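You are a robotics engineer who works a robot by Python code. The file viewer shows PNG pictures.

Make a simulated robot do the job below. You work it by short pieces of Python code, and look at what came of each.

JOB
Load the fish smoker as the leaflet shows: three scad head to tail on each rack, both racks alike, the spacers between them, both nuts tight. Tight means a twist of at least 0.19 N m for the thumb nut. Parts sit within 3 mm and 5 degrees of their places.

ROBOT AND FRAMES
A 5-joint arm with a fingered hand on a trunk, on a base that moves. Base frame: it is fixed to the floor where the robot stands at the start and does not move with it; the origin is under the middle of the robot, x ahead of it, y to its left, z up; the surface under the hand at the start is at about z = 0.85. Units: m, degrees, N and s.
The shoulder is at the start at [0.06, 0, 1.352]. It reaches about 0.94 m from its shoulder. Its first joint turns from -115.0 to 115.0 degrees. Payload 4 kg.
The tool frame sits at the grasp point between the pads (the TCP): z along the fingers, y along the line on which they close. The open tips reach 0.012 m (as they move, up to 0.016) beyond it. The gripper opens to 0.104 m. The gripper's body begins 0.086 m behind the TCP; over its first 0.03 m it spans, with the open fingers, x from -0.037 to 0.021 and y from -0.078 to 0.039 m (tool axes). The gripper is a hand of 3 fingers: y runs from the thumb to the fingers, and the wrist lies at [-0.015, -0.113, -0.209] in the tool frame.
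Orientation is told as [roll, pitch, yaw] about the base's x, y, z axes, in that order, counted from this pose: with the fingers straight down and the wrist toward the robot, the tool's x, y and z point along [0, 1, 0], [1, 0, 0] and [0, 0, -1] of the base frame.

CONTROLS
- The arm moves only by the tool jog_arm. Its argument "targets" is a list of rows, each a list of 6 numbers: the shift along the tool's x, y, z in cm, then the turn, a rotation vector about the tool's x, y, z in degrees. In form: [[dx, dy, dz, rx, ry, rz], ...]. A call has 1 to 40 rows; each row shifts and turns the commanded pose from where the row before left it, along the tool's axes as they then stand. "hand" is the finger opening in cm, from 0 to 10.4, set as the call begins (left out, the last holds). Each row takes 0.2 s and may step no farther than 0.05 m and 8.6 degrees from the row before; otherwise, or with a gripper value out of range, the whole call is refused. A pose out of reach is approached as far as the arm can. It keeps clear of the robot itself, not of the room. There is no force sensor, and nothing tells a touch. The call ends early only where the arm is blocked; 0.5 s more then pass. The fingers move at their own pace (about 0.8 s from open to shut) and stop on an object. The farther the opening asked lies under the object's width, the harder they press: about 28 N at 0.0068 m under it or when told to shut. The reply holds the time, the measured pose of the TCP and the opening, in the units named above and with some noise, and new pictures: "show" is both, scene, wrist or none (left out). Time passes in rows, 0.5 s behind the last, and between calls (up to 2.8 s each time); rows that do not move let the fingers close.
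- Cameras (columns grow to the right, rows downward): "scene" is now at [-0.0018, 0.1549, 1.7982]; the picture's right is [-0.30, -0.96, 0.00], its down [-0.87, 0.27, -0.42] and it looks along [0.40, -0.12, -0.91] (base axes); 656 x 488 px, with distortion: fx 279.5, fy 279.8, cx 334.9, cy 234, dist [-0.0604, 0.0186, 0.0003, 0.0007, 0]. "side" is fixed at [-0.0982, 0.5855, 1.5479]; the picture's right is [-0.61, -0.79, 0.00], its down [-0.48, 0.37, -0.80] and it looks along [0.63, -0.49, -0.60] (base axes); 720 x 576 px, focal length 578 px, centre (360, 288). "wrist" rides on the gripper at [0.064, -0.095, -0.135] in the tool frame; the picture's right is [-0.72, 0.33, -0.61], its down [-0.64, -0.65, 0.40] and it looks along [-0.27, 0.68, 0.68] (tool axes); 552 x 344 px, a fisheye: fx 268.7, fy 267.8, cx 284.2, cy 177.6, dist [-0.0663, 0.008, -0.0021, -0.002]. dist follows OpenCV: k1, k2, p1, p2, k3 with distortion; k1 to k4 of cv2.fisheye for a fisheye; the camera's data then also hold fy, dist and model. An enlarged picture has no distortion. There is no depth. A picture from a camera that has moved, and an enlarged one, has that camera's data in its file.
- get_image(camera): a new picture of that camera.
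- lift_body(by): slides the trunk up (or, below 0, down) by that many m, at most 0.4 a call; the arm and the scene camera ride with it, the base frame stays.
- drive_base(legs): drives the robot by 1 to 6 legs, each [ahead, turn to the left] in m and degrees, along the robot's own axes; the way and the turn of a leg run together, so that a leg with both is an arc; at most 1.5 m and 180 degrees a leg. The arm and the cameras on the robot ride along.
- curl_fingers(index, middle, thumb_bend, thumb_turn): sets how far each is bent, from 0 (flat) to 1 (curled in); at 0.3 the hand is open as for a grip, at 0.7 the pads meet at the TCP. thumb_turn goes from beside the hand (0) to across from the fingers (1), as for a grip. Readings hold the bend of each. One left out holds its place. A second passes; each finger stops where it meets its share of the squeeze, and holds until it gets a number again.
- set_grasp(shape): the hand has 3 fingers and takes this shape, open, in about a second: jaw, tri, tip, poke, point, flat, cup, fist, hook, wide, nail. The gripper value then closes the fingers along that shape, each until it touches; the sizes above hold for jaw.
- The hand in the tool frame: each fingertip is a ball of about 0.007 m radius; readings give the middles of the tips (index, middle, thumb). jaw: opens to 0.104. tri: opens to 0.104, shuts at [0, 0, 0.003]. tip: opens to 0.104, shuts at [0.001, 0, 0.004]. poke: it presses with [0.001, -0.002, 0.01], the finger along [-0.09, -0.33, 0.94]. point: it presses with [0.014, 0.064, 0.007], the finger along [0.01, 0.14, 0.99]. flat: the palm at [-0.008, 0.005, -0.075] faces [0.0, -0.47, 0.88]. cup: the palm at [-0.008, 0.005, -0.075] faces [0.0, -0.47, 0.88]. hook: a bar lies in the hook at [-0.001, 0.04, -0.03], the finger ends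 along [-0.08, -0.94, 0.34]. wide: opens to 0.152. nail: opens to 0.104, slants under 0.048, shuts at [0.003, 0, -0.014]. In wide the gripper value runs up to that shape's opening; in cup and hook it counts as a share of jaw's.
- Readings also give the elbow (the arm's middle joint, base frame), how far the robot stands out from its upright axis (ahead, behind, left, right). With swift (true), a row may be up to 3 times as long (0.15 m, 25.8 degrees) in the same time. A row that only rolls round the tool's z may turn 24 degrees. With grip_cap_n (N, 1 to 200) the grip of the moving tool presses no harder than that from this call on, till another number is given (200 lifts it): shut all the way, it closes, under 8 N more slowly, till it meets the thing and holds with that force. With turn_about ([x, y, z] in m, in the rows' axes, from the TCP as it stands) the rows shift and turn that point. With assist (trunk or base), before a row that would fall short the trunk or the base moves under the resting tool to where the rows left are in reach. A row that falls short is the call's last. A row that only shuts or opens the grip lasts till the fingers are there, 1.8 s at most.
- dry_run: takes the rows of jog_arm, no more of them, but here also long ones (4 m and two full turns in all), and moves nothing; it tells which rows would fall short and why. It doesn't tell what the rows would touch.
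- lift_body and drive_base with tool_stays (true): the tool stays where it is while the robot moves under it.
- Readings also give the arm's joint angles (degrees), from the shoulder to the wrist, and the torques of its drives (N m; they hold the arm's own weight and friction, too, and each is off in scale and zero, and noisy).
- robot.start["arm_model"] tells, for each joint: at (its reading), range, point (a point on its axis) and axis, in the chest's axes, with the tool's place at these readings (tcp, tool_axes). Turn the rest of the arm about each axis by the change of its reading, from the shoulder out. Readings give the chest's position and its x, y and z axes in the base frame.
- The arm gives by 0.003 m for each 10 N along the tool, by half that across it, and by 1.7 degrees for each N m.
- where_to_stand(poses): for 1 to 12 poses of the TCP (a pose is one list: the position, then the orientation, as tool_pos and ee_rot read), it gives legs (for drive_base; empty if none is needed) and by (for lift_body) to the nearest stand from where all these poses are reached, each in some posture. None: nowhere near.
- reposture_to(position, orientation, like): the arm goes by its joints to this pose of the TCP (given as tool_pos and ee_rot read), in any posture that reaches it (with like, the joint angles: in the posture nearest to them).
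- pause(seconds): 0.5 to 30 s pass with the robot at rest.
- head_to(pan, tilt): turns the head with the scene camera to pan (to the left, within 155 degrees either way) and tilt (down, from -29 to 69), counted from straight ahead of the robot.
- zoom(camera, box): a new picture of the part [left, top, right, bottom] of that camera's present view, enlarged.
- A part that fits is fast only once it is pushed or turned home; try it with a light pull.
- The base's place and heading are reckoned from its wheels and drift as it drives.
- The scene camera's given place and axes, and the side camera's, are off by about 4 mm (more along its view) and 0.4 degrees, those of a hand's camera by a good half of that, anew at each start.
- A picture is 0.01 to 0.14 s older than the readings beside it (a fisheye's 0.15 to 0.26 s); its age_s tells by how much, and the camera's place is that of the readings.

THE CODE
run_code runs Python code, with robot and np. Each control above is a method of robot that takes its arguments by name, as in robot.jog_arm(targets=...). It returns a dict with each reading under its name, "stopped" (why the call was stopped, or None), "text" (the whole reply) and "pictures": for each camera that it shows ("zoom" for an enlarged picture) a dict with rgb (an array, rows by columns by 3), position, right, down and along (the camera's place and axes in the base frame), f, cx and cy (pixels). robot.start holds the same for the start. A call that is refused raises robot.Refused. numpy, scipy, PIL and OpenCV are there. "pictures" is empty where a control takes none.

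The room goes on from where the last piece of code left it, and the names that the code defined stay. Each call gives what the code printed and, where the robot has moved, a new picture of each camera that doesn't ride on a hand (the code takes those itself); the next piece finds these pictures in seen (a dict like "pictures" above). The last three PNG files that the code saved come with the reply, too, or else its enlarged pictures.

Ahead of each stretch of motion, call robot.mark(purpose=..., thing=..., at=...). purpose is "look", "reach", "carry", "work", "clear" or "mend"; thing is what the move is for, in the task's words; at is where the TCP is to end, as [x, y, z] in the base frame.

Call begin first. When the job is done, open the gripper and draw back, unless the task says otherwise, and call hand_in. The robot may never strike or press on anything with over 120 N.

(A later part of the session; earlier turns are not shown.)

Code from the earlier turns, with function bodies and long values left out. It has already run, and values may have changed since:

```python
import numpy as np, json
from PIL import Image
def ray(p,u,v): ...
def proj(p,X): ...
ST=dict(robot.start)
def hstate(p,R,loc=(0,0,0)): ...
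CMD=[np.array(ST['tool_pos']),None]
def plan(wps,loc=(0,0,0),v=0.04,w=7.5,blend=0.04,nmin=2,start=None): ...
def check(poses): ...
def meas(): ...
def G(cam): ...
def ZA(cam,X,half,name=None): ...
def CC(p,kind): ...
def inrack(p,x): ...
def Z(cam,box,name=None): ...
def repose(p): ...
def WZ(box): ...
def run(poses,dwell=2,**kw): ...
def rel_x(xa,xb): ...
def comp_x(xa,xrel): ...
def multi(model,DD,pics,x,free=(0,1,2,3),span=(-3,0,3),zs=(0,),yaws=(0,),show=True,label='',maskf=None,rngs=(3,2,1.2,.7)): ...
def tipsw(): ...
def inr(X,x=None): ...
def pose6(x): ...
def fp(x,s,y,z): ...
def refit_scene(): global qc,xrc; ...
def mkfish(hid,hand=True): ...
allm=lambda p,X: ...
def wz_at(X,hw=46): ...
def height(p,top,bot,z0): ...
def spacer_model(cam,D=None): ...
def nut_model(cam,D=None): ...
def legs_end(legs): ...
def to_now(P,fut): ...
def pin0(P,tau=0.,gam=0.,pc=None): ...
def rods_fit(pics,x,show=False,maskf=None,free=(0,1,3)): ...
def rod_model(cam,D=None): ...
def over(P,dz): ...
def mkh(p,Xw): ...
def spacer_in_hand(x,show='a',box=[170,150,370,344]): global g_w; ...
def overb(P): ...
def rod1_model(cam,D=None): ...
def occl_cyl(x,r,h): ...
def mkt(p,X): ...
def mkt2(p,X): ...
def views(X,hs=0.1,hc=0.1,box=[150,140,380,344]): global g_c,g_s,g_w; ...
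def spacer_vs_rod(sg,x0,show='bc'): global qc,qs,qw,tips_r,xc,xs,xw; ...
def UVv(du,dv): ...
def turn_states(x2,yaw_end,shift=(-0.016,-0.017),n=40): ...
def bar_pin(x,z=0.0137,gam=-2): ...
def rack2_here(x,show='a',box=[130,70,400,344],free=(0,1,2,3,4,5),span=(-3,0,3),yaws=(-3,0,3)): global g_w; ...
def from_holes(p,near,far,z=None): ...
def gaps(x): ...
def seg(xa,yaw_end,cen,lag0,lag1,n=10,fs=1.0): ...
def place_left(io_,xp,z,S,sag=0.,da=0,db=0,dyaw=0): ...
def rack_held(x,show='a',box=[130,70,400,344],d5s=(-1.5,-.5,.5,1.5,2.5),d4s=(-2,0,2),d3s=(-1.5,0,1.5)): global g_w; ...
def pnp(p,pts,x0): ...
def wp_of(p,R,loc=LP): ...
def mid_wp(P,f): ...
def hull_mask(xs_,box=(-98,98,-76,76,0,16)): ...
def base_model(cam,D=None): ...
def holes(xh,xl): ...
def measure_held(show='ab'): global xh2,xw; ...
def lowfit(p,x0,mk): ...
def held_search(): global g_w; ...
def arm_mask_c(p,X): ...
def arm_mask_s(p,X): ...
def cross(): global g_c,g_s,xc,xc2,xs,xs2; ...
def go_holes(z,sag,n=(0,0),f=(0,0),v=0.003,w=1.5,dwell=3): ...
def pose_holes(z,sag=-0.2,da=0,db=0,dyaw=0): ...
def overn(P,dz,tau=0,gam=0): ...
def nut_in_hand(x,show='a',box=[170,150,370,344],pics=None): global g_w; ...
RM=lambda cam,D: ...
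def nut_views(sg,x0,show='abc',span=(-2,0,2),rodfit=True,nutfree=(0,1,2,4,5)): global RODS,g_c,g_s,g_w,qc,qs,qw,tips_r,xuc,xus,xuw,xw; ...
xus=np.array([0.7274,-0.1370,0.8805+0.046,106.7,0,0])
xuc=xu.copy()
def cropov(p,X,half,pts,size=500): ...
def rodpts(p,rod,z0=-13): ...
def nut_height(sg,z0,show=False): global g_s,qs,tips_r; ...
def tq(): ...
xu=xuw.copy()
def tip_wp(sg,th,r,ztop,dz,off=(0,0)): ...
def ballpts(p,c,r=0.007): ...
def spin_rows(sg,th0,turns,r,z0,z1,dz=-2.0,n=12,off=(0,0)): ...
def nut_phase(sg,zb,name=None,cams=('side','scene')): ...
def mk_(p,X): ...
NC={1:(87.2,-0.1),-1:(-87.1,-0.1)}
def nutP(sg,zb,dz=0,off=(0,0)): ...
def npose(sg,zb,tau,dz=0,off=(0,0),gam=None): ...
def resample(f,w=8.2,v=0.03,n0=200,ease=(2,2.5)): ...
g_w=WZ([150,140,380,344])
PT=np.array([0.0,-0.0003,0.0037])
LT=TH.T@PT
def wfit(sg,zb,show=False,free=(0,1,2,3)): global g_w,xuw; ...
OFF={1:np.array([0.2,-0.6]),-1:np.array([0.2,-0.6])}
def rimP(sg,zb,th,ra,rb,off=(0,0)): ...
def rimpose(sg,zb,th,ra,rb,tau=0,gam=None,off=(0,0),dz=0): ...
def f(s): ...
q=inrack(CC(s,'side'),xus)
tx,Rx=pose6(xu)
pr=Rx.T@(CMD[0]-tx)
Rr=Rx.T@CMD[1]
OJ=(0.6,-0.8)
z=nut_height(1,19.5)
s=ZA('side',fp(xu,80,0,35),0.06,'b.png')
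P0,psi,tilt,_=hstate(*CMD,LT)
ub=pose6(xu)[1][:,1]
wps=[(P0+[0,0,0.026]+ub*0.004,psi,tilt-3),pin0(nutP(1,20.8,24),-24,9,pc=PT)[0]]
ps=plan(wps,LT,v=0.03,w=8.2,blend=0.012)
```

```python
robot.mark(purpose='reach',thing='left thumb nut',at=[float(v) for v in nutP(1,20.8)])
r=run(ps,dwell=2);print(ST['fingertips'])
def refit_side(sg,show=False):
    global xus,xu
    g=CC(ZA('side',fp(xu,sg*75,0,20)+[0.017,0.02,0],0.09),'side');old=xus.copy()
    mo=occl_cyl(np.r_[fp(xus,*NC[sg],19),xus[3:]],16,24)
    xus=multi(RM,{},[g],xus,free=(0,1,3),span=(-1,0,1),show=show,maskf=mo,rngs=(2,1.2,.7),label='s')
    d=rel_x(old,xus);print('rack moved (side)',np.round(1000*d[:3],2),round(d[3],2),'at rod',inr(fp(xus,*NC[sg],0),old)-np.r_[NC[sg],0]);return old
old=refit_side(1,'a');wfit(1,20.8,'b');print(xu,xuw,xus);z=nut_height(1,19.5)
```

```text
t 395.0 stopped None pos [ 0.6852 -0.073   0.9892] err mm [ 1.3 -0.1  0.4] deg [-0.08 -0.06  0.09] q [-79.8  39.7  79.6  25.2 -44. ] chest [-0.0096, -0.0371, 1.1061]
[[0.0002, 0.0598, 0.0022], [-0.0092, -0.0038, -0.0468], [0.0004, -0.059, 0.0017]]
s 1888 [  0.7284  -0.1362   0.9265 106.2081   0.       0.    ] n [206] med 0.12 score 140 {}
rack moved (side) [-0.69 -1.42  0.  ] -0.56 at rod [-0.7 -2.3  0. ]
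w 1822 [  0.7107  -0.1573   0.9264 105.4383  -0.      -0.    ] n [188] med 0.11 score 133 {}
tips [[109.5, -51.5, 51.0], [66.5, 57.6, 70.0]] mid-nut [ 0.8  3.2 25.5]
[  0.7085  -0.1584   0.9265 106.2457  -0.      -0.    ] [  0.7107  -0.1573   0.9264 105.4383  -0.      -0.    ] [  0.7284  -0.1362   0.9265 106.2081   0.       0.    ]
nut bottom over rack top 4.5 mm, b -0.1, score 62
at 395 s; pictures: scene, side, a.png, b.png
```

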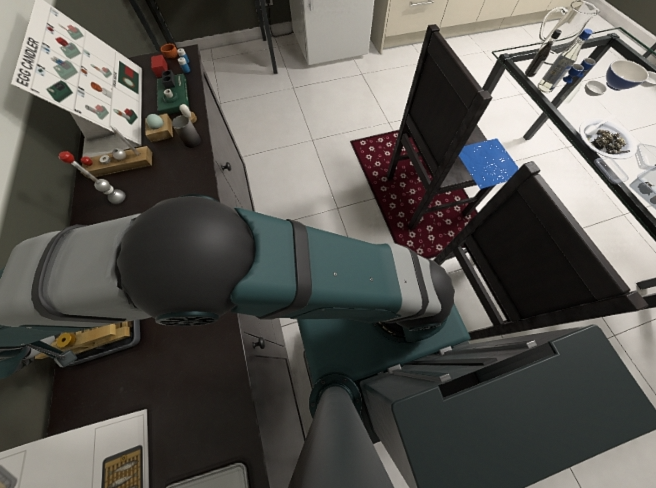

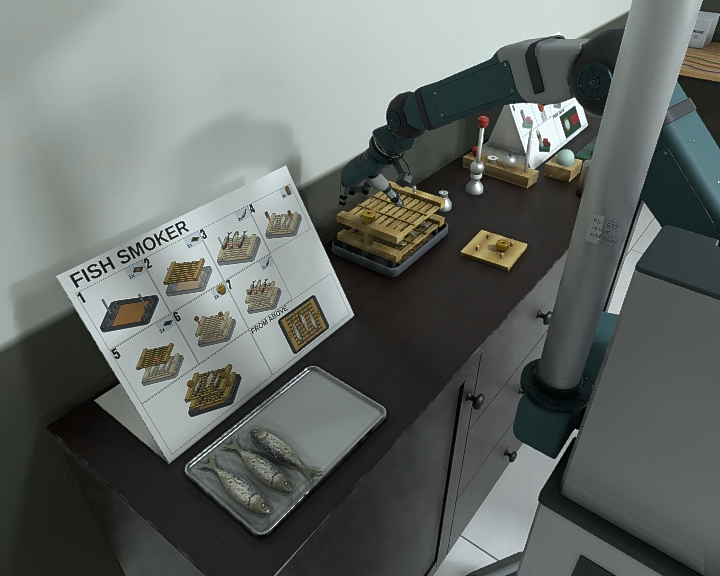

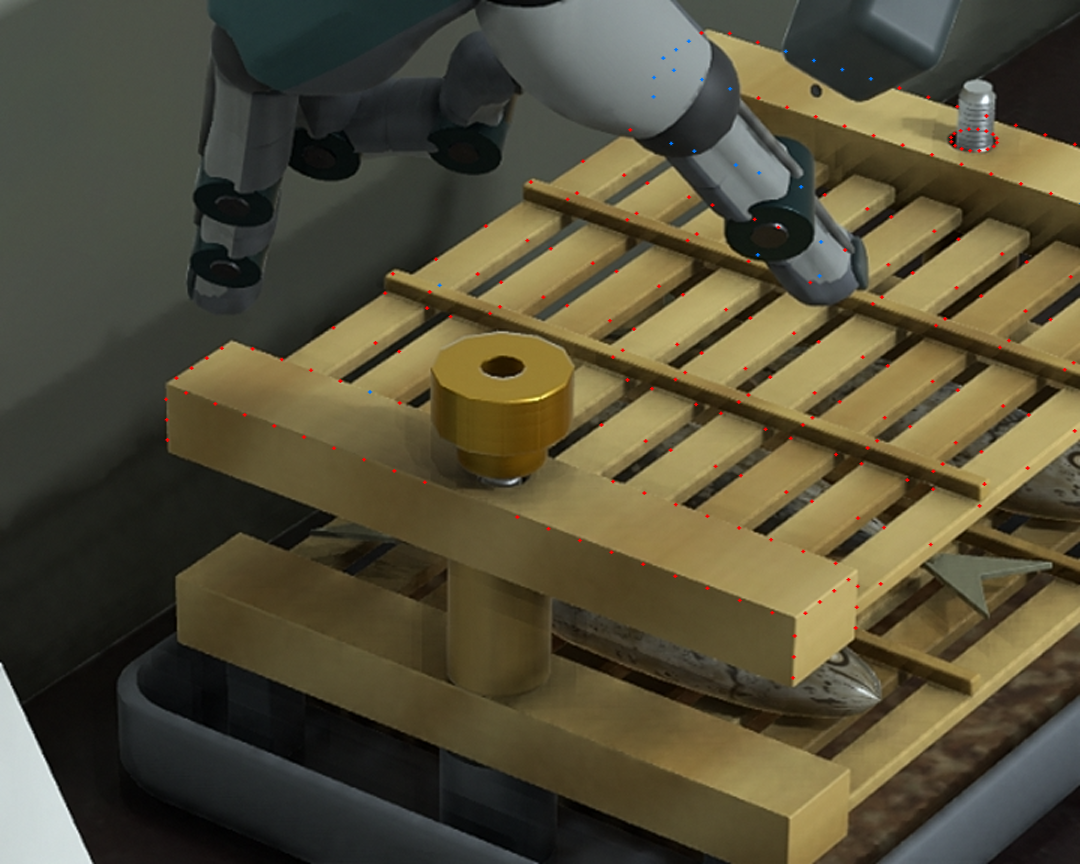

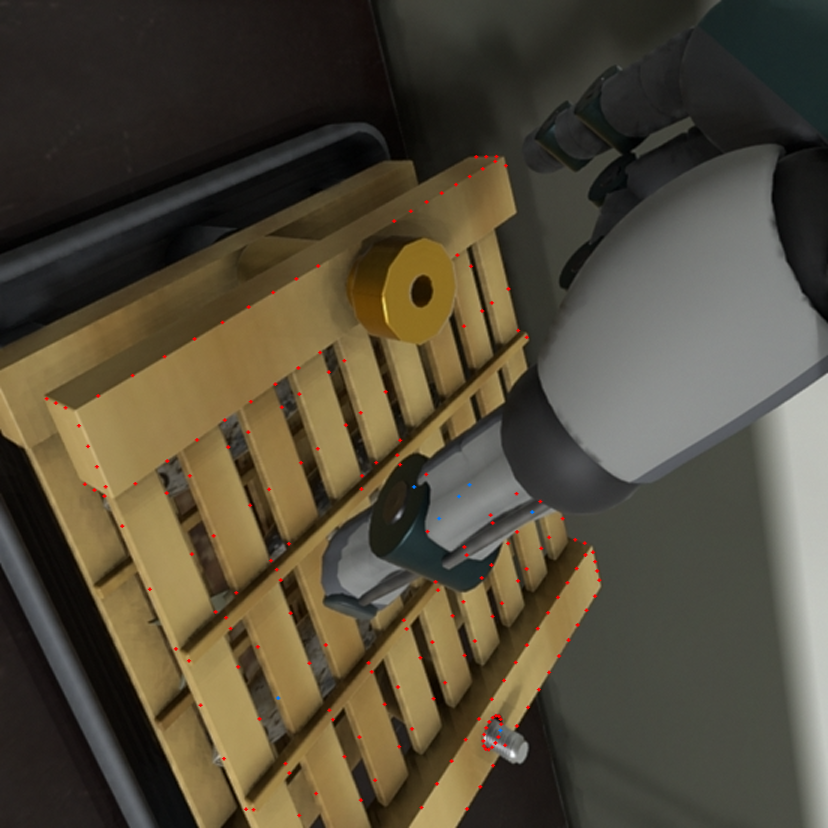

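```python
xu=comp_x(xu,rel_x(old,xus));xuc=comp_x(xuc,rel_x(old,xus));print(xu)
GN=10.;TN=47.;PITCH=1.5
def track(sg,show=False):
    global xu,xuc
    old=refit_side(sg,show);d=rel_x(old,xus);xu=comp_x(xu,d);xuc=comp_x(xuc,d)
def stroke(sg,zb,t0=None,t1=None,w=11.5,cap=16):
    t0=-TN if t0 is None else t0;t1=TN if t1 is None else t1
    f=lambda s:npose(sg,zb-0.4*s*(t1-t0)/94,t0+(t1-t0)*s,0,OFF[sg])
    ps=[f(0.003),f(0.008)]+resample(lambda s:f(0.008+0.992*s),w=w,n0=50,ease=(2.5,2.5))
    r=run(ps,dwell=0,hand=0,grip_cap_n=cap,swift=True,quiet=True);print('stroke t',r['time_s'],len(ps),'tips',np.round(1000*np.array(r['fingertips'])[[0,2]],1).tolist(),tq(),np.round(1000*(meas()[0]-CMD[0]),1))
    return r
def back(sg,zb,t0=None,t1=None,w=16,hand=4.1):
    t0=TN if t0 is None else t0;t1=-TN if t1 is None else t1
    f=lambda s:npose(sg,zb,t0+(t1-t0)*s,0,OFF[sg])
    ps=[f(0.003),f(0.008)]+resample(lambda s:f(0.008+0.992*s),w=w,n0=50,ease=(2.5,2.5))
    r=run(ps,dwell=0,hand=hand,swift=True,quiet=True);print('back t',r['time_s'],len(ps),'tips',np.round(1000*np.array(r['fingertips'])[[0,2]],1).tolist(),tq(),np.round(1000*(meas()[0]-CMD[0]),1))
    return r
ZB=20.5
ps=resample(lambda s:npose(1,ZB,-24-23*s,24*(1-s),OFF[1]*s,gam=9+s),n0=30,v=0.006);check(ps)
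r=run(ps,dwell=0,hand=4.2);wfit(1,ZB)
robot.mark(purpose='work',thing='left thumb nut (screw it down)',at=[float(v) for v in nutP(1,ZB)])
r=stroke(1,ZB)
s=ZA('side',fp(xu,80,0,35),0.06,'a.png')
r=back(1,ZB-0.4)
track(1);ZB=nut_height(1,ZB-1);s=ZA('side',fp(xu,80,0,35),0.06,'b.png')
```

```text
[  0.71    -0.1586   0.9265 105.6846   0.       0.    ]
n 6 reach 0.518..0.577 roll [47. 70.] az [3. 4.]
t 396.7 stopped None pos [ 0.6868 -0.0711  0.9638] err mm [1.5 1.  0.2] deg [-0.04 -0.22  0.17] q [-81.1  37.3  96.5  -4.1 -69.9] chest [-0.0095, -0.037, 1.1061]
w 1543 [  0.7098  -0.1567   0.9276 105.7078   0.       0.    ] n [178] med 0.16 score 119 {}
tips [[101.9, -21.4, 29.2], [68.9, 22.3, 38.7]] mid-nut [-1.8  0.6 -0.8]
stroke t 400.8 18 tips [[0.0, 17.7, 3.2], [-1.7, -20.3, 3.3]] [  4.39 -18.74  -8.5   -1.37   0.06] [ 0.5 -0.  -0.1]
back t 404.0 14 tips [[-0.3, 27.7, 3.6], [-0.3, -28.9, 3.1]] [  0.76 -18.26  -8.35  -0.84  -0.04] [0.3 0.7 1.1]
s 1126 [  0.7284  -0.1363   0.9265 106.1554   0.       0.    ] n [122] med 0.14 score 83 {}
rack moved (side) [-0.16  0.02  0.  ] -0.05 at rod [-0.2 -0.1  0. ]
nut bottom over rack top 4.0 mm, b -0.3, score 38
at 404 s; pictures: scene, side, a.png, b.png
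```

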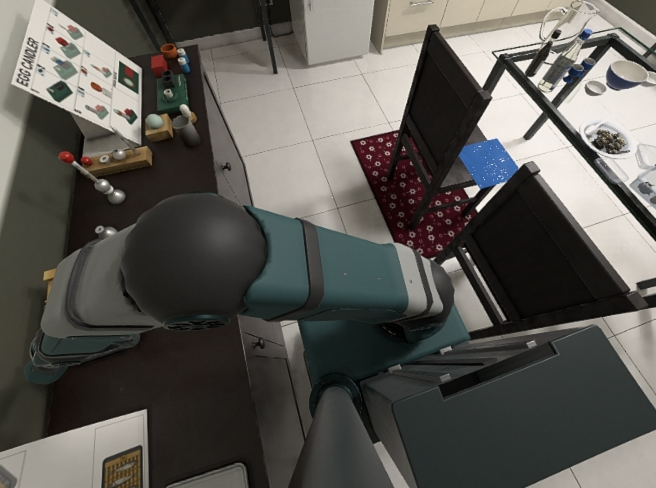

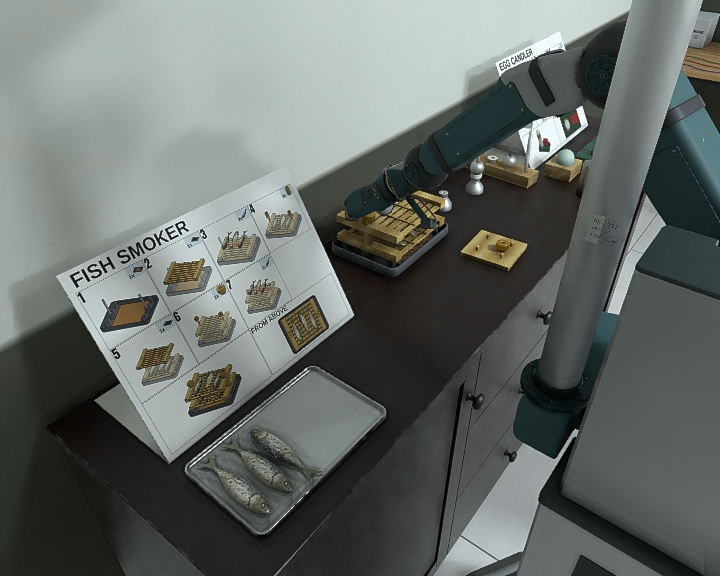

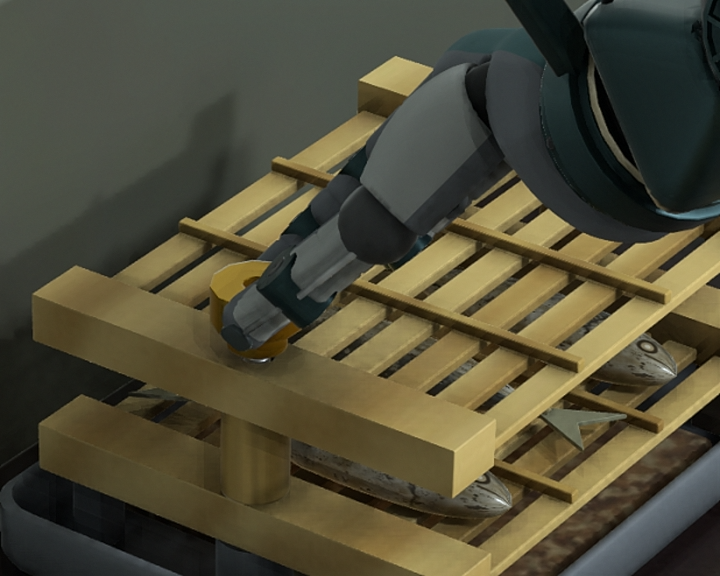

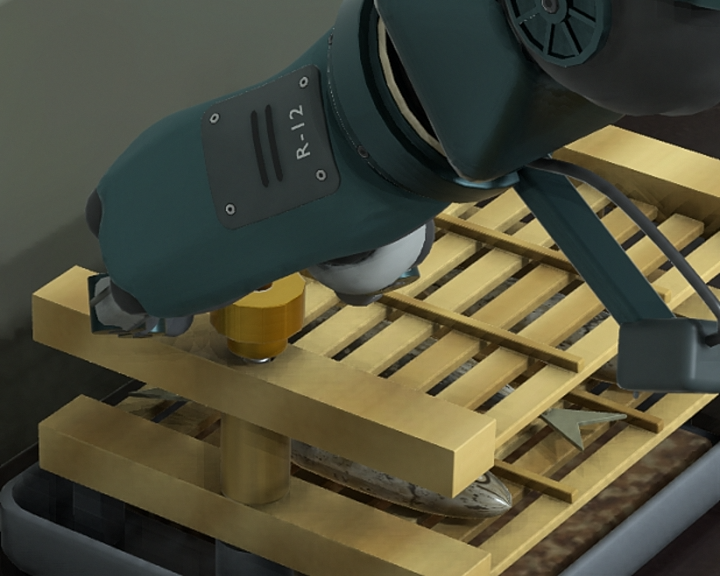

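```python
OFF[1]=np.array([1.2,-0.6]);ZO=0.7
ZB=20.05
for i in range(4):
    r=stroke(1,ZB+ZO)
    if r['stopped']: break
    ZB-=0.46
    r=back(1,ZB+ZO)
    if r['stopped']: break
    track(1);z=nut_height(1,ZB-1);print('pred',ZB-16)
    if abs(z-ZB)>0.6: break
wfit(1,ZB);s=ZA('side',fp(xu,80,0,35),0.06,'b.png')
```

```text
stroke t 408.0 18 tips [[-0.5, 16.8, 3.9], [-0.3, -19.8, 3.1]] [  2.71 -18.19  -6.32  -0.52  -0.11] [ 1.6 -0.5  0. ]
back t 411.2 14 tips [[-0.2, 28.3, 4.3], [-0.2, -27.8, 2.8]] [  0.44 -19.22  -8.    -0.96  -0.08] [-0.2  0.4 -0.3]
s 1093 [  0.7284  -0.1364   0.9265 106.1328   0.       0.    ] n [121] med 0.14 score 81 {}
rack moved (side) [-0.07  0.04  0.  ] -0.02 at rod [-0.1  0.   0. ]
nut bottom over rack top 3.6 mm, b -0.4, score 39
pred 3.59
stroke t 415.2 18 tips [[0.1, 16.4, 4.6], [-0.9, -19.3, 3.3]] [  2.96 -18.18  -7.26  -0.94  -0.03] [0.8 0.9 0.5]
back t 418.6 14 tips [[0.0, 27.1, 4.2], [0.1, -29.1, 2.8]] [  0.45 -19.03  -7.88  -0.93  -0.11] [-1.3 -0.8 -1.8]
s 1083 [  0.7284  -0.1364   0.9265 106.1529   0.       0.    ] n [123] med 0.14 score 84 {}
rack moved (side) [-0.01 -0.01  0.  ] 0.02 at rod [0. 0. 0.]
nut bottom over rack top 3.3 mm, b -0.4, score 37
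pred 3.129999999999999
stroke t 422.7 18 tips [[-0.2, 17.2, 3.3], [-0.1, -20.2, 2.8]] [  1.38 -17.12  -6.61  -0.53  -0.08] [ 1.8 -0.6 -1.6]
back t 426.0 14 tips [[-0.3, 26.9, 4.3], [-0.3, -27.7, 3.5]] [  0.95 -18.22  -8.24  -0.85  -0.03] [-0.8 -1.4 -1.1]
s 1064 [  0.7283  -0.1364   0.9265 106.1428   0.       0.    ] n [123] med 0.14 score 82 {}
rack moved (side) [0.03 0.05 0.  ] -0.01 at rod [0. 0. 0.]
nut bottom over rack top 3.0 mm, b -0.3, score 33
pred 2.669999999999998
stroke t 430.0 18 tips [[0.5, 17.5, 2.8], [-1.6, -18.1, 2.6]] [  4.45 -18.13  -7.09  -0.9   -0.04] [-0.7 -0.  -0.8]
back t 433.3 14 tips [[-0.1, 27.3, 3.1], [0.1, -28.0, 3.5]] [  1.02 -18.48  -8.19  -0.86  -0.02] [-0.4  0.1 -1. ]
s 1072 [  0.7283  -0.1364   0.9265 106.1319   0.       0.    ] n [129] med 0.16 score 83 {}
rack moved (side) [-0.03  0.03  0.  ] -0.01 at rod [0. 0. 0.]
nut bottom over rack top 2.7 mm, b -0.4, score 32
pred 2.2099999999999973
w 956 [  0.7086  -0.1553   0.9298 106.1756   0.       0.    ] n [157] med 0.31 score 67 {}
tips [[101.6, -23.3, 25.5], [68.1, 19.8, 34.7]] mid-nut [-2.4 -1.6 -2.3]
at 433 s; pictures: scene, side, b.png
```

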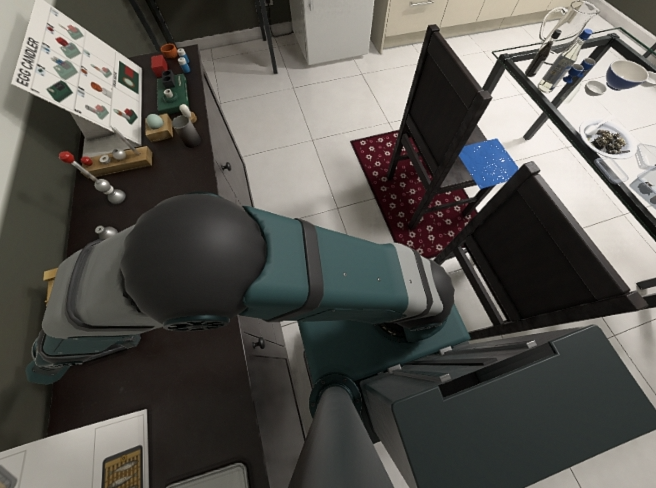

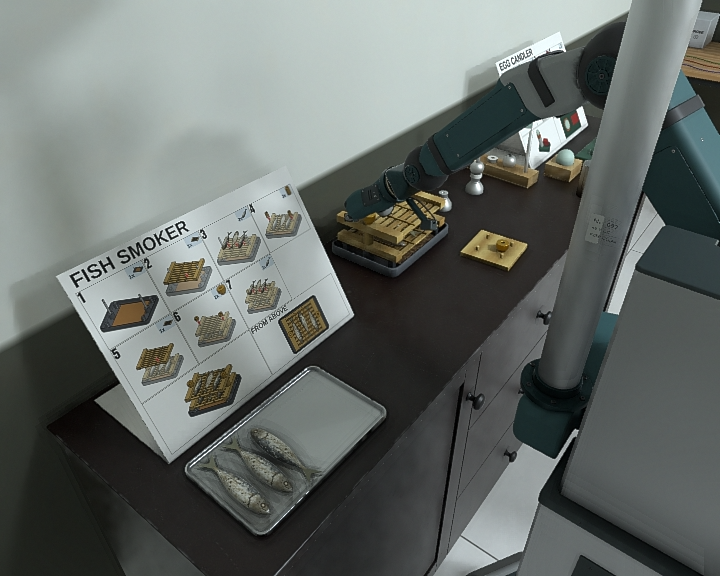

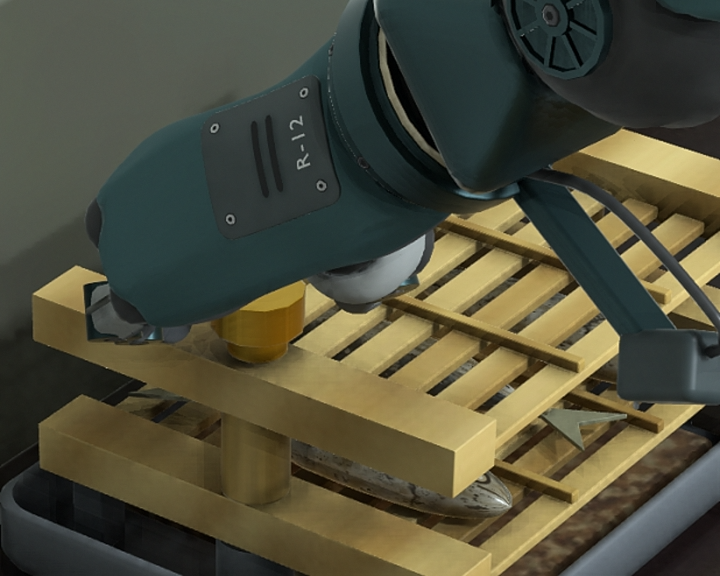

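```python
ZB=18.65
for i in range(5):
    r=stroke(1,ZB+ZO,cap=14)
    if r['stopped']: break
    ZB-=0.35
    r=back(1,ZB+ZO)
    if r['stopped']: break
    y0=xus[3];track(1);z=nut_height(1,ZB-1);print('pred',ZB-16)
    if abs(z-ZB)>0.5 or abs(xus[3]-y0)>0.3: break
s=ZA('side',fp(xu,80,0,35),0.06,'b.png')
```

```text
stroke t 437.3 18 tips [[1.5, 18.1, 4.8], [-0.1, -18.5, 2.9]] [  4.37 -18.78  -7.49  -0.98  -0.02] [-0.4  0.2 -1.7]
back t 440.5 14 tips [[0.5, 27.2, 4.5], [-0.2, -28.4, 3.2]] [  0.94 -18.23  -8.18  -0.85  -0.02] [ 0.2  0.3 -0. ]
s 1027 [  0.7283  -0.1364   0.9265 106.1516   0.       0.    ] n [120] med 0.13 score 79 {}
rack moved (side) [ 0.06 -0.01  0.  ] 0.02 at rod [0.1 0.  0. ]
nut bottom over rack top 2.4 mm, b -0.4, score 38
pred 2.299999999999997
stroke t 444.6 18 tips [[-0.6, 18.1, 2.8], [-1.3, -19.4, 3.0]] [  4.01 -19.21  -7.66  -1.07  -0.02] [-0.2 -0.3 -0.1]
back t 447.9 14 tips [[0.8, 27.5, 4.2], [-0.4, -28.4, 3.2]] [  0.82 -18.15  -8.17  -0.85  -0.03] [-0.6 -1.  -1.4]
s 1063 [  0.7283  -0.1364   0.9265 106.1323   0.       0.    ] n [120] med 0.13 score 79 {}
rack moved (side) [-0.08 -0.    0.  ] -0.02 at rod [-0.1  0.   0. ]
nut bottom over rack top 2.1 mm, b -0.4, score 34
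pred 1.9499999999999957
stroke t 451.9 18 tips [[0.0, 18.9, 2.9], [0.0, -17.1, 3.4]] [  3.75 -18.91  -8.06  -1.06   0.02] [-1.3  0.6 -0.5]
back t 455.1 14 tips [[-0.3, 27.8, 4.5], [-0.3, -28.7, 2.9]] [  0.72 -18.33  -8.09  -1.    -0.08] [-0.6 -0.3 -0.4]
s 1059 [  0.7283  -0.1364   0.9265 106.147    0.       0.    ] n [125] med 0.13 score 80 {}
rack moved (side) [0.05 0.01 0.  ] 0.01 at rod [0. 0. 0.]
nut bottom over rack top 1.8 mm, b -0.5, score 30
pred 1.5999999999999943
stroke t 458.9 18 tips [[0.0, 18.1, 3.8], [-1.4, -18.8, 3.4]] [  3.99 -18.35  -7.83  -1.16   0.03] [ 0.7 -0.4 -1.1]
back t 462.2 14 tips [[0.2, 28.1, 4.1], [0.3, -28.7, 3.6]] [  0.53 -18.83  -8.07  -0.88  -0.03] [ 0.3 -0.8 -2.1]
s 1082 [  0.7283  -0.1364   0.9265 106.1624   0.       0.    ] n [127] med 0.14 score 85 {}
rack moved (side) [-0.05 -0.02  0.  ] 0.02 at rod [-0.1  0.   0. ]
nut bottom over rack top 1.5 mm, b -0.4, score 29
pred 1.249999999999993
stroke t 466.1 18 tips [[0.1, 17.4, 3.7], [-0.5, -19.3, 3.6]] [  2.84 -18.02  -7.    -0.82  -0.04] [-0.  -0.3 -0.5]
back t 469.4 14 tips [[-0.5, 27.4, 3.8], [-0.2, -27.5, 3.1]] [  1.06 -18.34  -8.13  -0.85  -0.04] [ 0.5 -1.  -0.1]
s 1077 [  0.7283  -0.1364   0.9265 106.1634   0.       0.    ] n [124] med 0.12 score 85 {}
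rack moved (side) [0.01 0.02 0.  ] 0.0 at rod [0. 0. 0.]
nut bottom over rack top 1.2 mm, b -0.4, score 30
pred 0.8999999999999915
at 469 s; pictures: scene, side, b.png
```

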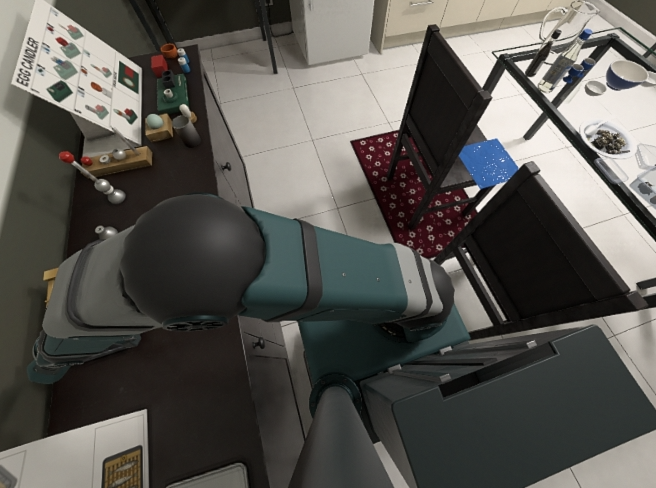

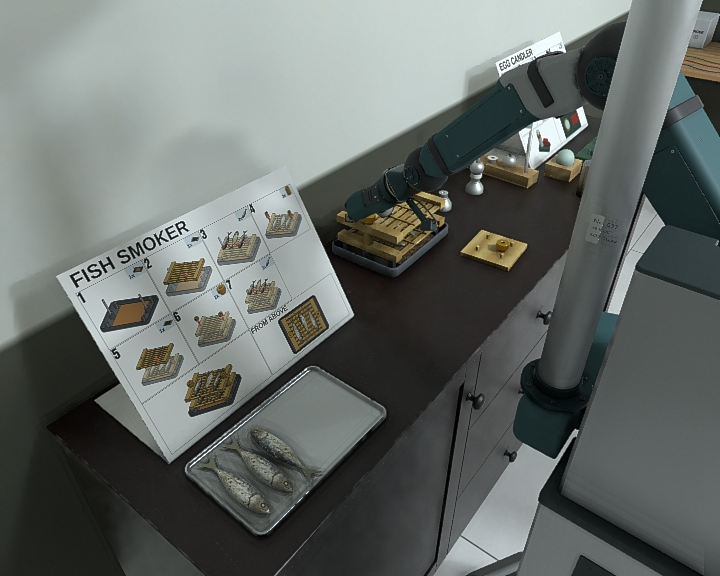

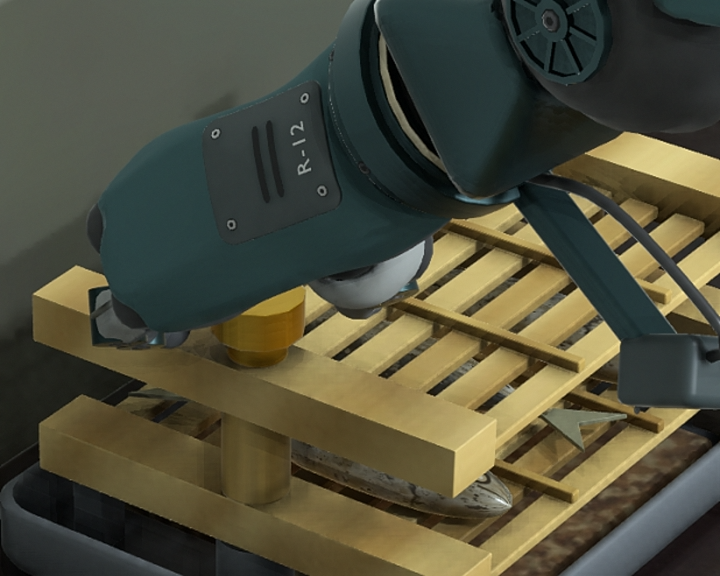

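```python
g=G('wrist');u=proj(repose(g),fp(xu,87,0,22)[None])[0];print(u)
w=Z('wrist',[u[0]-46,u[1]-29,u[0]+46,u[1]+29],'a.png')
Image.open('a.png').resize((1104,int(1104*w['rgb'].shape[0]/w['rgb'].shape[1])),Image.BICUBIC).save('a.png')
```

```text
[259.6341 227.6142]
at 469 s; pictures: a.png
```

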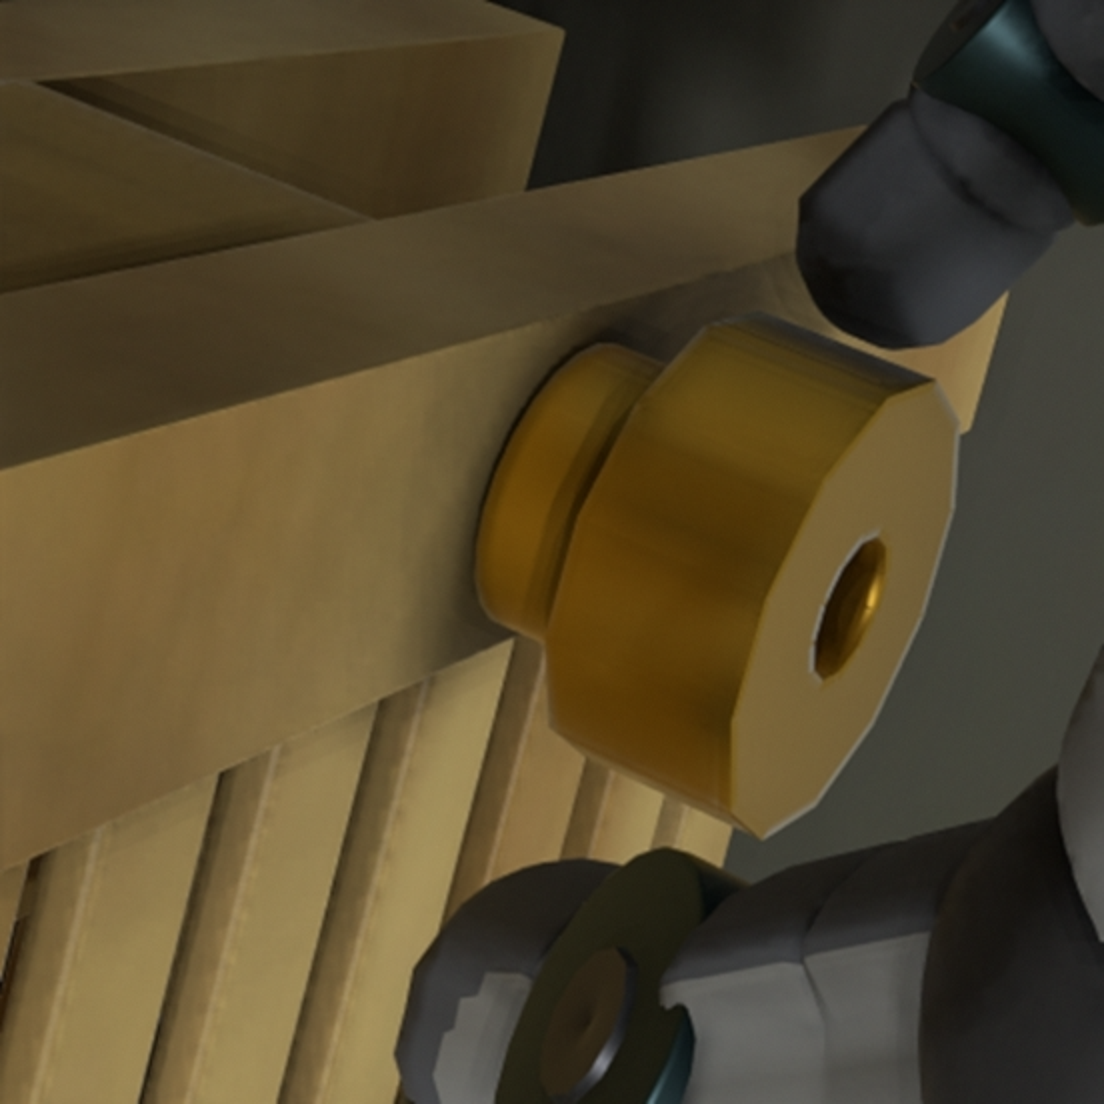

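```python
def part(sg,zb,t0,t1,first=False,cap=11,w=11.5):
    f=lambda s:npose(sg,zb,t0+(t1-t0)*s,0,OFF[sg])
    ps=([f(0.006),f(0.016)] if first else [])+resample(lambda s:f(0.016+0.984*s) if first else f(s),w=w,n0=30,ease=(2,2))
    kw=dict(hand=0,grip_cap_n=cap) if first else {}
    r=run(ps,dwell=0,swift=True,quiet=True,**kw);t=1000*np.array(r['fingertips'])[[0,2]]
    print('tau',t1,'t',r['time_s'],'dx %.1f gap %.1f'%(t[0,0]-t[1,0],t[0,1]-t[1,1]),tq());return r,t[0,0]-t[1,0]
ZB=17.1
r=stroke(1,ZB+ZO,cap=12);ZB-=0.3
r=back(1,ZB+ZO);track(1);z=nut_height(1,ZB-1)
for t0,t1 in ((-47,0),(0,47)):
    r,dx=part(1,ZB+ZO,t0,t1,first=t0==-47);y0=xus[3];track(1)
    if dx>4.5 or abs(xus[3]-y0)>0.3: break
top=nut_phase(1,ZB-.3,'a.png')
```

```text
stroke t 473.3 18 tips [[0.4, 16.9, 4.2], [-0.3, -20.4, 3.5]] [  2.5  -17.72  -6.61  -0.62  -0.15] [ 0.6 -1.1 -1.9]
back t 476.5 14 tips [[1.0, 28.3, 4.3], [0.3, -28.7, 2.6]] [  1.06 -19.08  -8.01  -0.92  -0.07] [-0.9 -1.2 -1.3]
s 1052 [  0.7283  -0.1366   0.9265 106.1013   0.       0.    ] n [120] med 0.15 score 80 {}
rack moved (side) [-0.15  0.05  0.  ] -0.06 at rod [-0.2  0.   0. ]
nut bottom over rack top 0.8 mm, b -0.5, score 32
tau 0 t 479.0 dx -1.6 gap 38.4 [  3.34 -21.81  -8.71  -0.61  -0.12]
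s 1877 [  0.7282  -0.1359   0.9265 106.266    0.       0.    ] n [201] med 0.14 score 135 {}
rack moved (side) [ 0.67 -0.03  0.  ] 0.16 at rod [0.7 0.2 0. ]
tau 47 t 480.9 dx 0.1 gap 37.3 [  4.07 -18.54  -7.84  -0.85  -0.06]
s 1388 [  0.7283  -0.1364   0.9265 106.2194   0.       0.    ] n [159] med 0.15 score 106 {}
rack moved (side) [-0.5  -0.01  0.  ] -0.05 at rod [-0.5 -0.1  0. ]
at 481 s; pictures: scene, side, a.png
```

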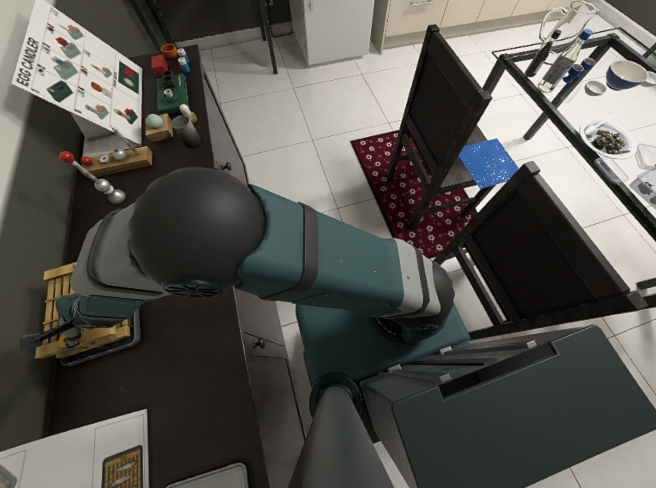

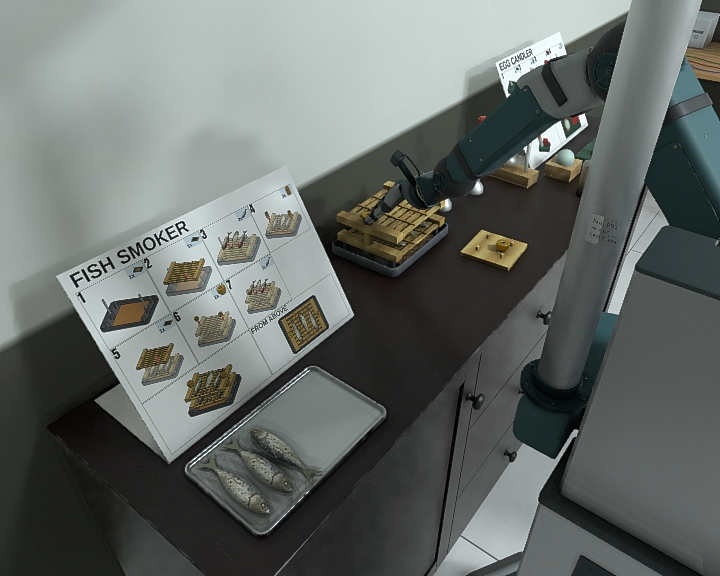

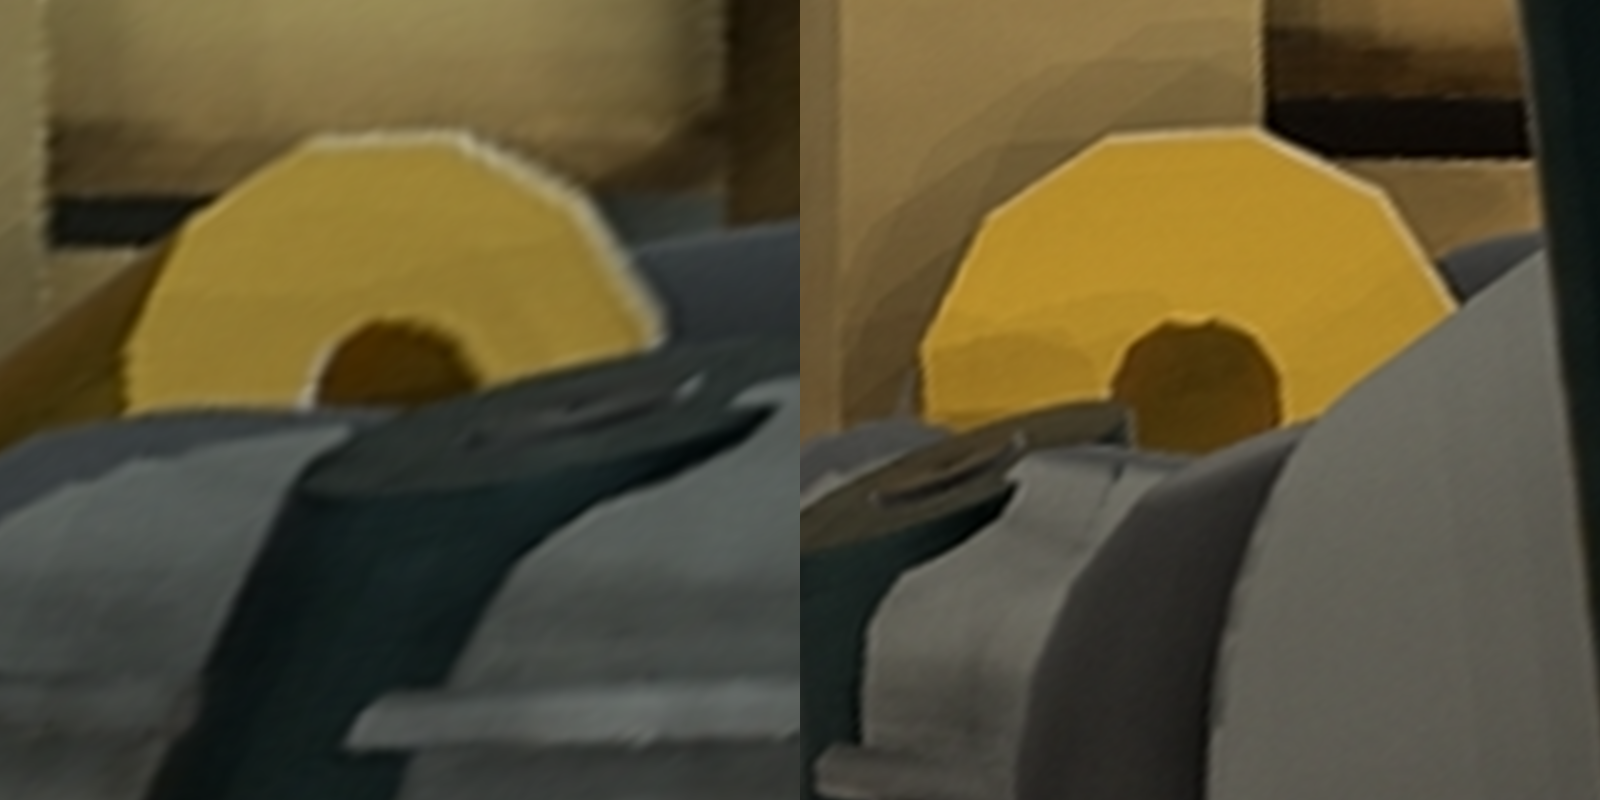

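```python
ZB=16.5
r=back(1,ZB+ZO);track(1);z=nut_height(1,ZB-1)
for t0,t1 in ((-47,-14),(-14,14),(14,47)):
    r,dx=part(1,ZB+ZO,t0,t1,first=t0==-47);y0=xus[3];track(1)
    if dx>4.5 or abs(xus[3]-y0)>0.4: break
top=nut_phase(1,ZB-.3,'a.png')
```

```text
back t 484.1 14 tips [[-0.2, 28.0, 4.6], [-0.4, -28.4, 3.4]] [  0.42 -18.58  -8.01  -0.94  -0.09] [-0.5 -1.5 -1.8]
s 1077 [  0.7284  -0.1366   0.9265 106.1455   0.       0.    ] n [125] med 0.13 score 87 {}
rack moved (side) [-0.18  0.01  0.  ] -0.07 at rod [-0.2 -0.1  0. ]
nut bottom over rack top 0.4 mm, b -0.7, score 28
tau -14 t 486.1 dx 0.0 gap 38.6 [  1.66 -21.39  -8.16  -0.31  -0.15]
s 1822 [  0.7281  -0.136    0.9265 106.2964   0.       0.    ] n [198] med 0.12 score 135 {}
rack moved (side) [0.63 0.08 0.  ] 0.15 at rod [0.6 0.3 0. ]
tau 14 t 488.0 dx 1.3 gap 38.3 [  2.28 -20.44  -7.22   0.02  -0.09]
s 1919 [  0.728   -0.1361   0.9265 106.2811   0.       0.    ] n [205] med 0.13 score 140 {}
rack moved (side) [-0.03  0.1   0.  ] -0.02 at rod [0.  0.1 0. ]
tau 47 t 489.6 dx 3.0 gap 36.3 [  0.14 -18.18  -7.85  -0.99  -0.06]
s 1423 [  0.7281  -0.1363   0.9265 106.2294   0.       0.    ] n [160] med 0.12 score 110 {}
rack moved (side) [-0.27  0.02  0.  ] -0.05 at rod [-0.3 -0.1  0. ]
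at 490 s; pictures: scene, side, a.png
```

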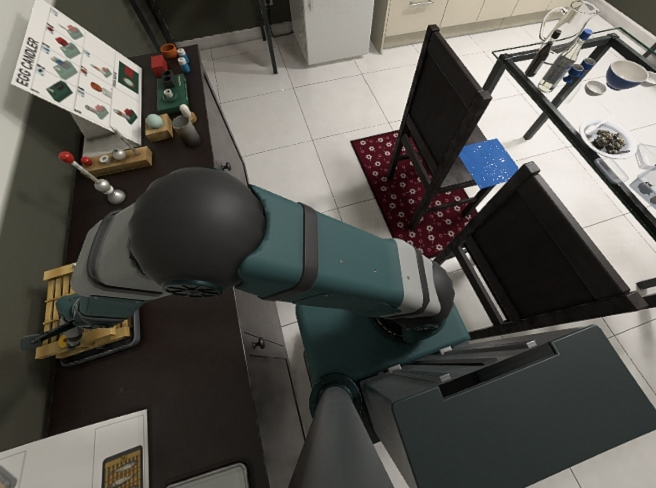

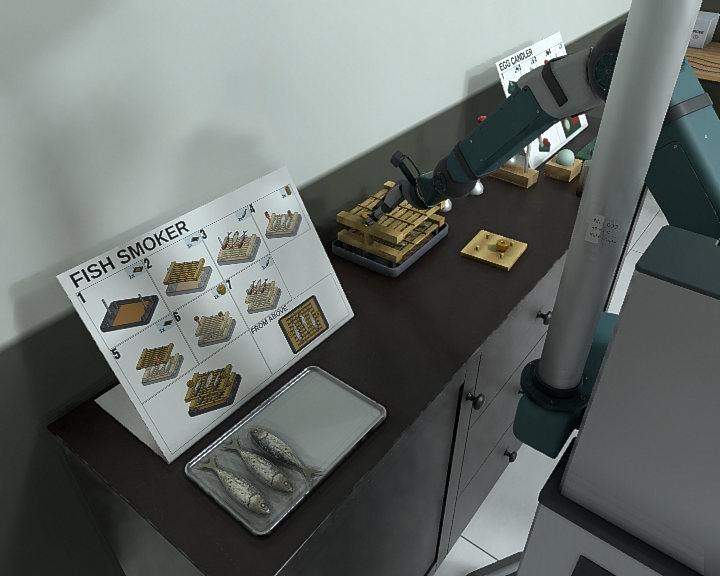

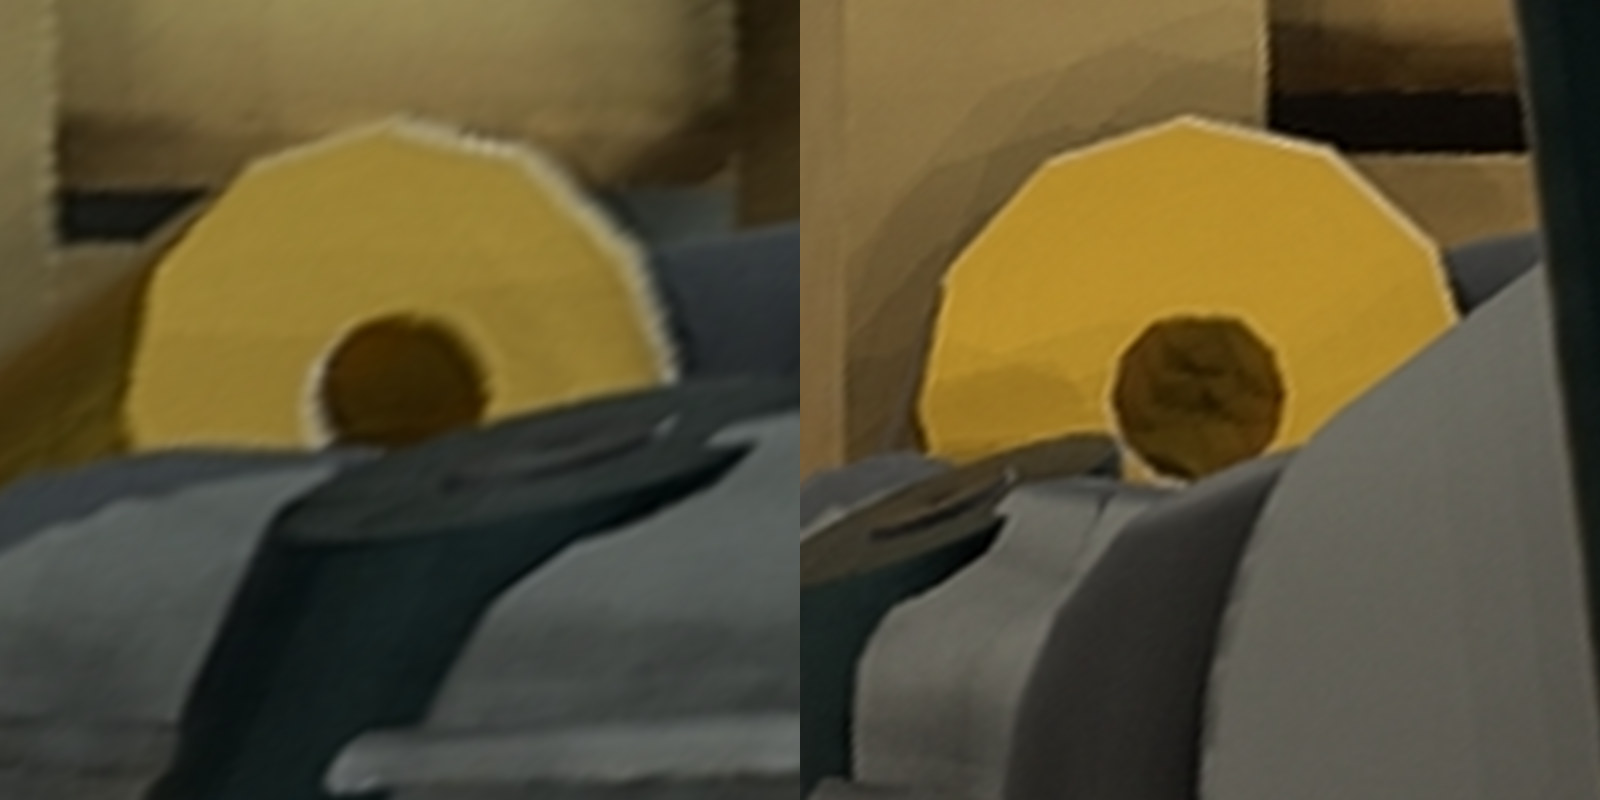

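```python
ZB=16.2
r=back(1,ZB+ZO);track(1);z=nut_height(1,ZB-1)
TOPS=[]
for t0,t1 in ((-47,-22),(-22,-8),(-8,6),(6,22),(22,47)):
    r,dx=part(1,ZB+ZO,t0,t1,first=t0==-47,cap=16);y0=xus[3];track(1);TOPS.append(nut_phase(1,16.1,None,('side',))[0])
    if dx>4.5 or abs(xus[3]-y0)>0.4: break
Image.fromarray(np.hstack(TOPS)[::2,::2]).save('a.png');s=ZA('side',fp(xu,80,0,35),0.06,'b.png');g_w=WZ([150,140,380,344]);Image.fromarray(g_w['rgb']).save('c.png')
```

```text
back t 492.8 14 tips [[0.5, 27.1, 3.8], [-0.5, -28.8, 2.8]] [  0.92 -18.84  -8.28  -0.84  -0.06] [-0.1  0.6 -2. ]
s 1041 [  0.7281  -0.1364   0.9265 106.1982   0.       0.    ] n [119] med 0.16 score 78 {}
rack moved (side) [-0.08  0.04  0.  ] -0.03 at rod [-0.1  0.   0. ]
nut bottom over rack top 0.5 mm, b -0.4, score 29
tau -22 t 494.5 dx 2.0 gap 37.5 [ -0.76 -20.16  -7.74  -0.39  -0.03]
s 1798 [  0.728   -0.136    0.9265 106.2763   0.       0.    ] n [187] med 0.12 score 130 {}
rack moved (side) [ 0.38 -0.05  0.  ] 0.08 at rod [0.4 0.1 0. ]
tau -8 t 496.3 dx 1.1 gap 37.5 [  2.98 -22.08  -8.43  -0.29  -0.14]
s 1975 [  0.7274  -0.1361   0.9265 105.9662   0.       0.    ] n [202] med 0.11 score 144 {}
rack moved (side) [0.11 0.56 0.  ] -0.31 at rod [0.1 0.1 0. ]
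tau 6 t 497.4 dx 0.2 gap 37.0 [  3.39 -22.46  -8.81  -0.41  -0.06]
s 2006 [  0.7271  -0.1362   0.9265 105.825    0.       0.    ] n [209] med 0.11 score 147 {}
rack moved (side) [-0.02  0.37  0.  ] -0.14 at rod [0.  0.2 0. ]
tau 22 t 498.5 dx 2.4 gap 37.5 [  3.04 -20.9   -8.31  -0.38  -0.01]
s 1848 [  0.7271  -0.1363   0.9265 105.819    0.       0.    ] n [199] med 0.12 score 139 {}
rack moved (side) [-0.14  0.03  0.  ] -0.01 at rod [-0.1  0.   0. ]
tau 47 t 499.6 dx 1.1 gap 35.1 [ -0.18 -18.86  -8.99  -1.56   0.15]
s 1401 [  0.7271  -0.1364   0.9265 105.7918   0.       0.    ] n [161] med 0.12 score 113 {}
rack moved (side) [-0.08  0.01  0.  ] -0.03 at rod [-0.1  0.   0. ]
at 500 s; pictures: scene, side, a.png, b.png, c.png
```

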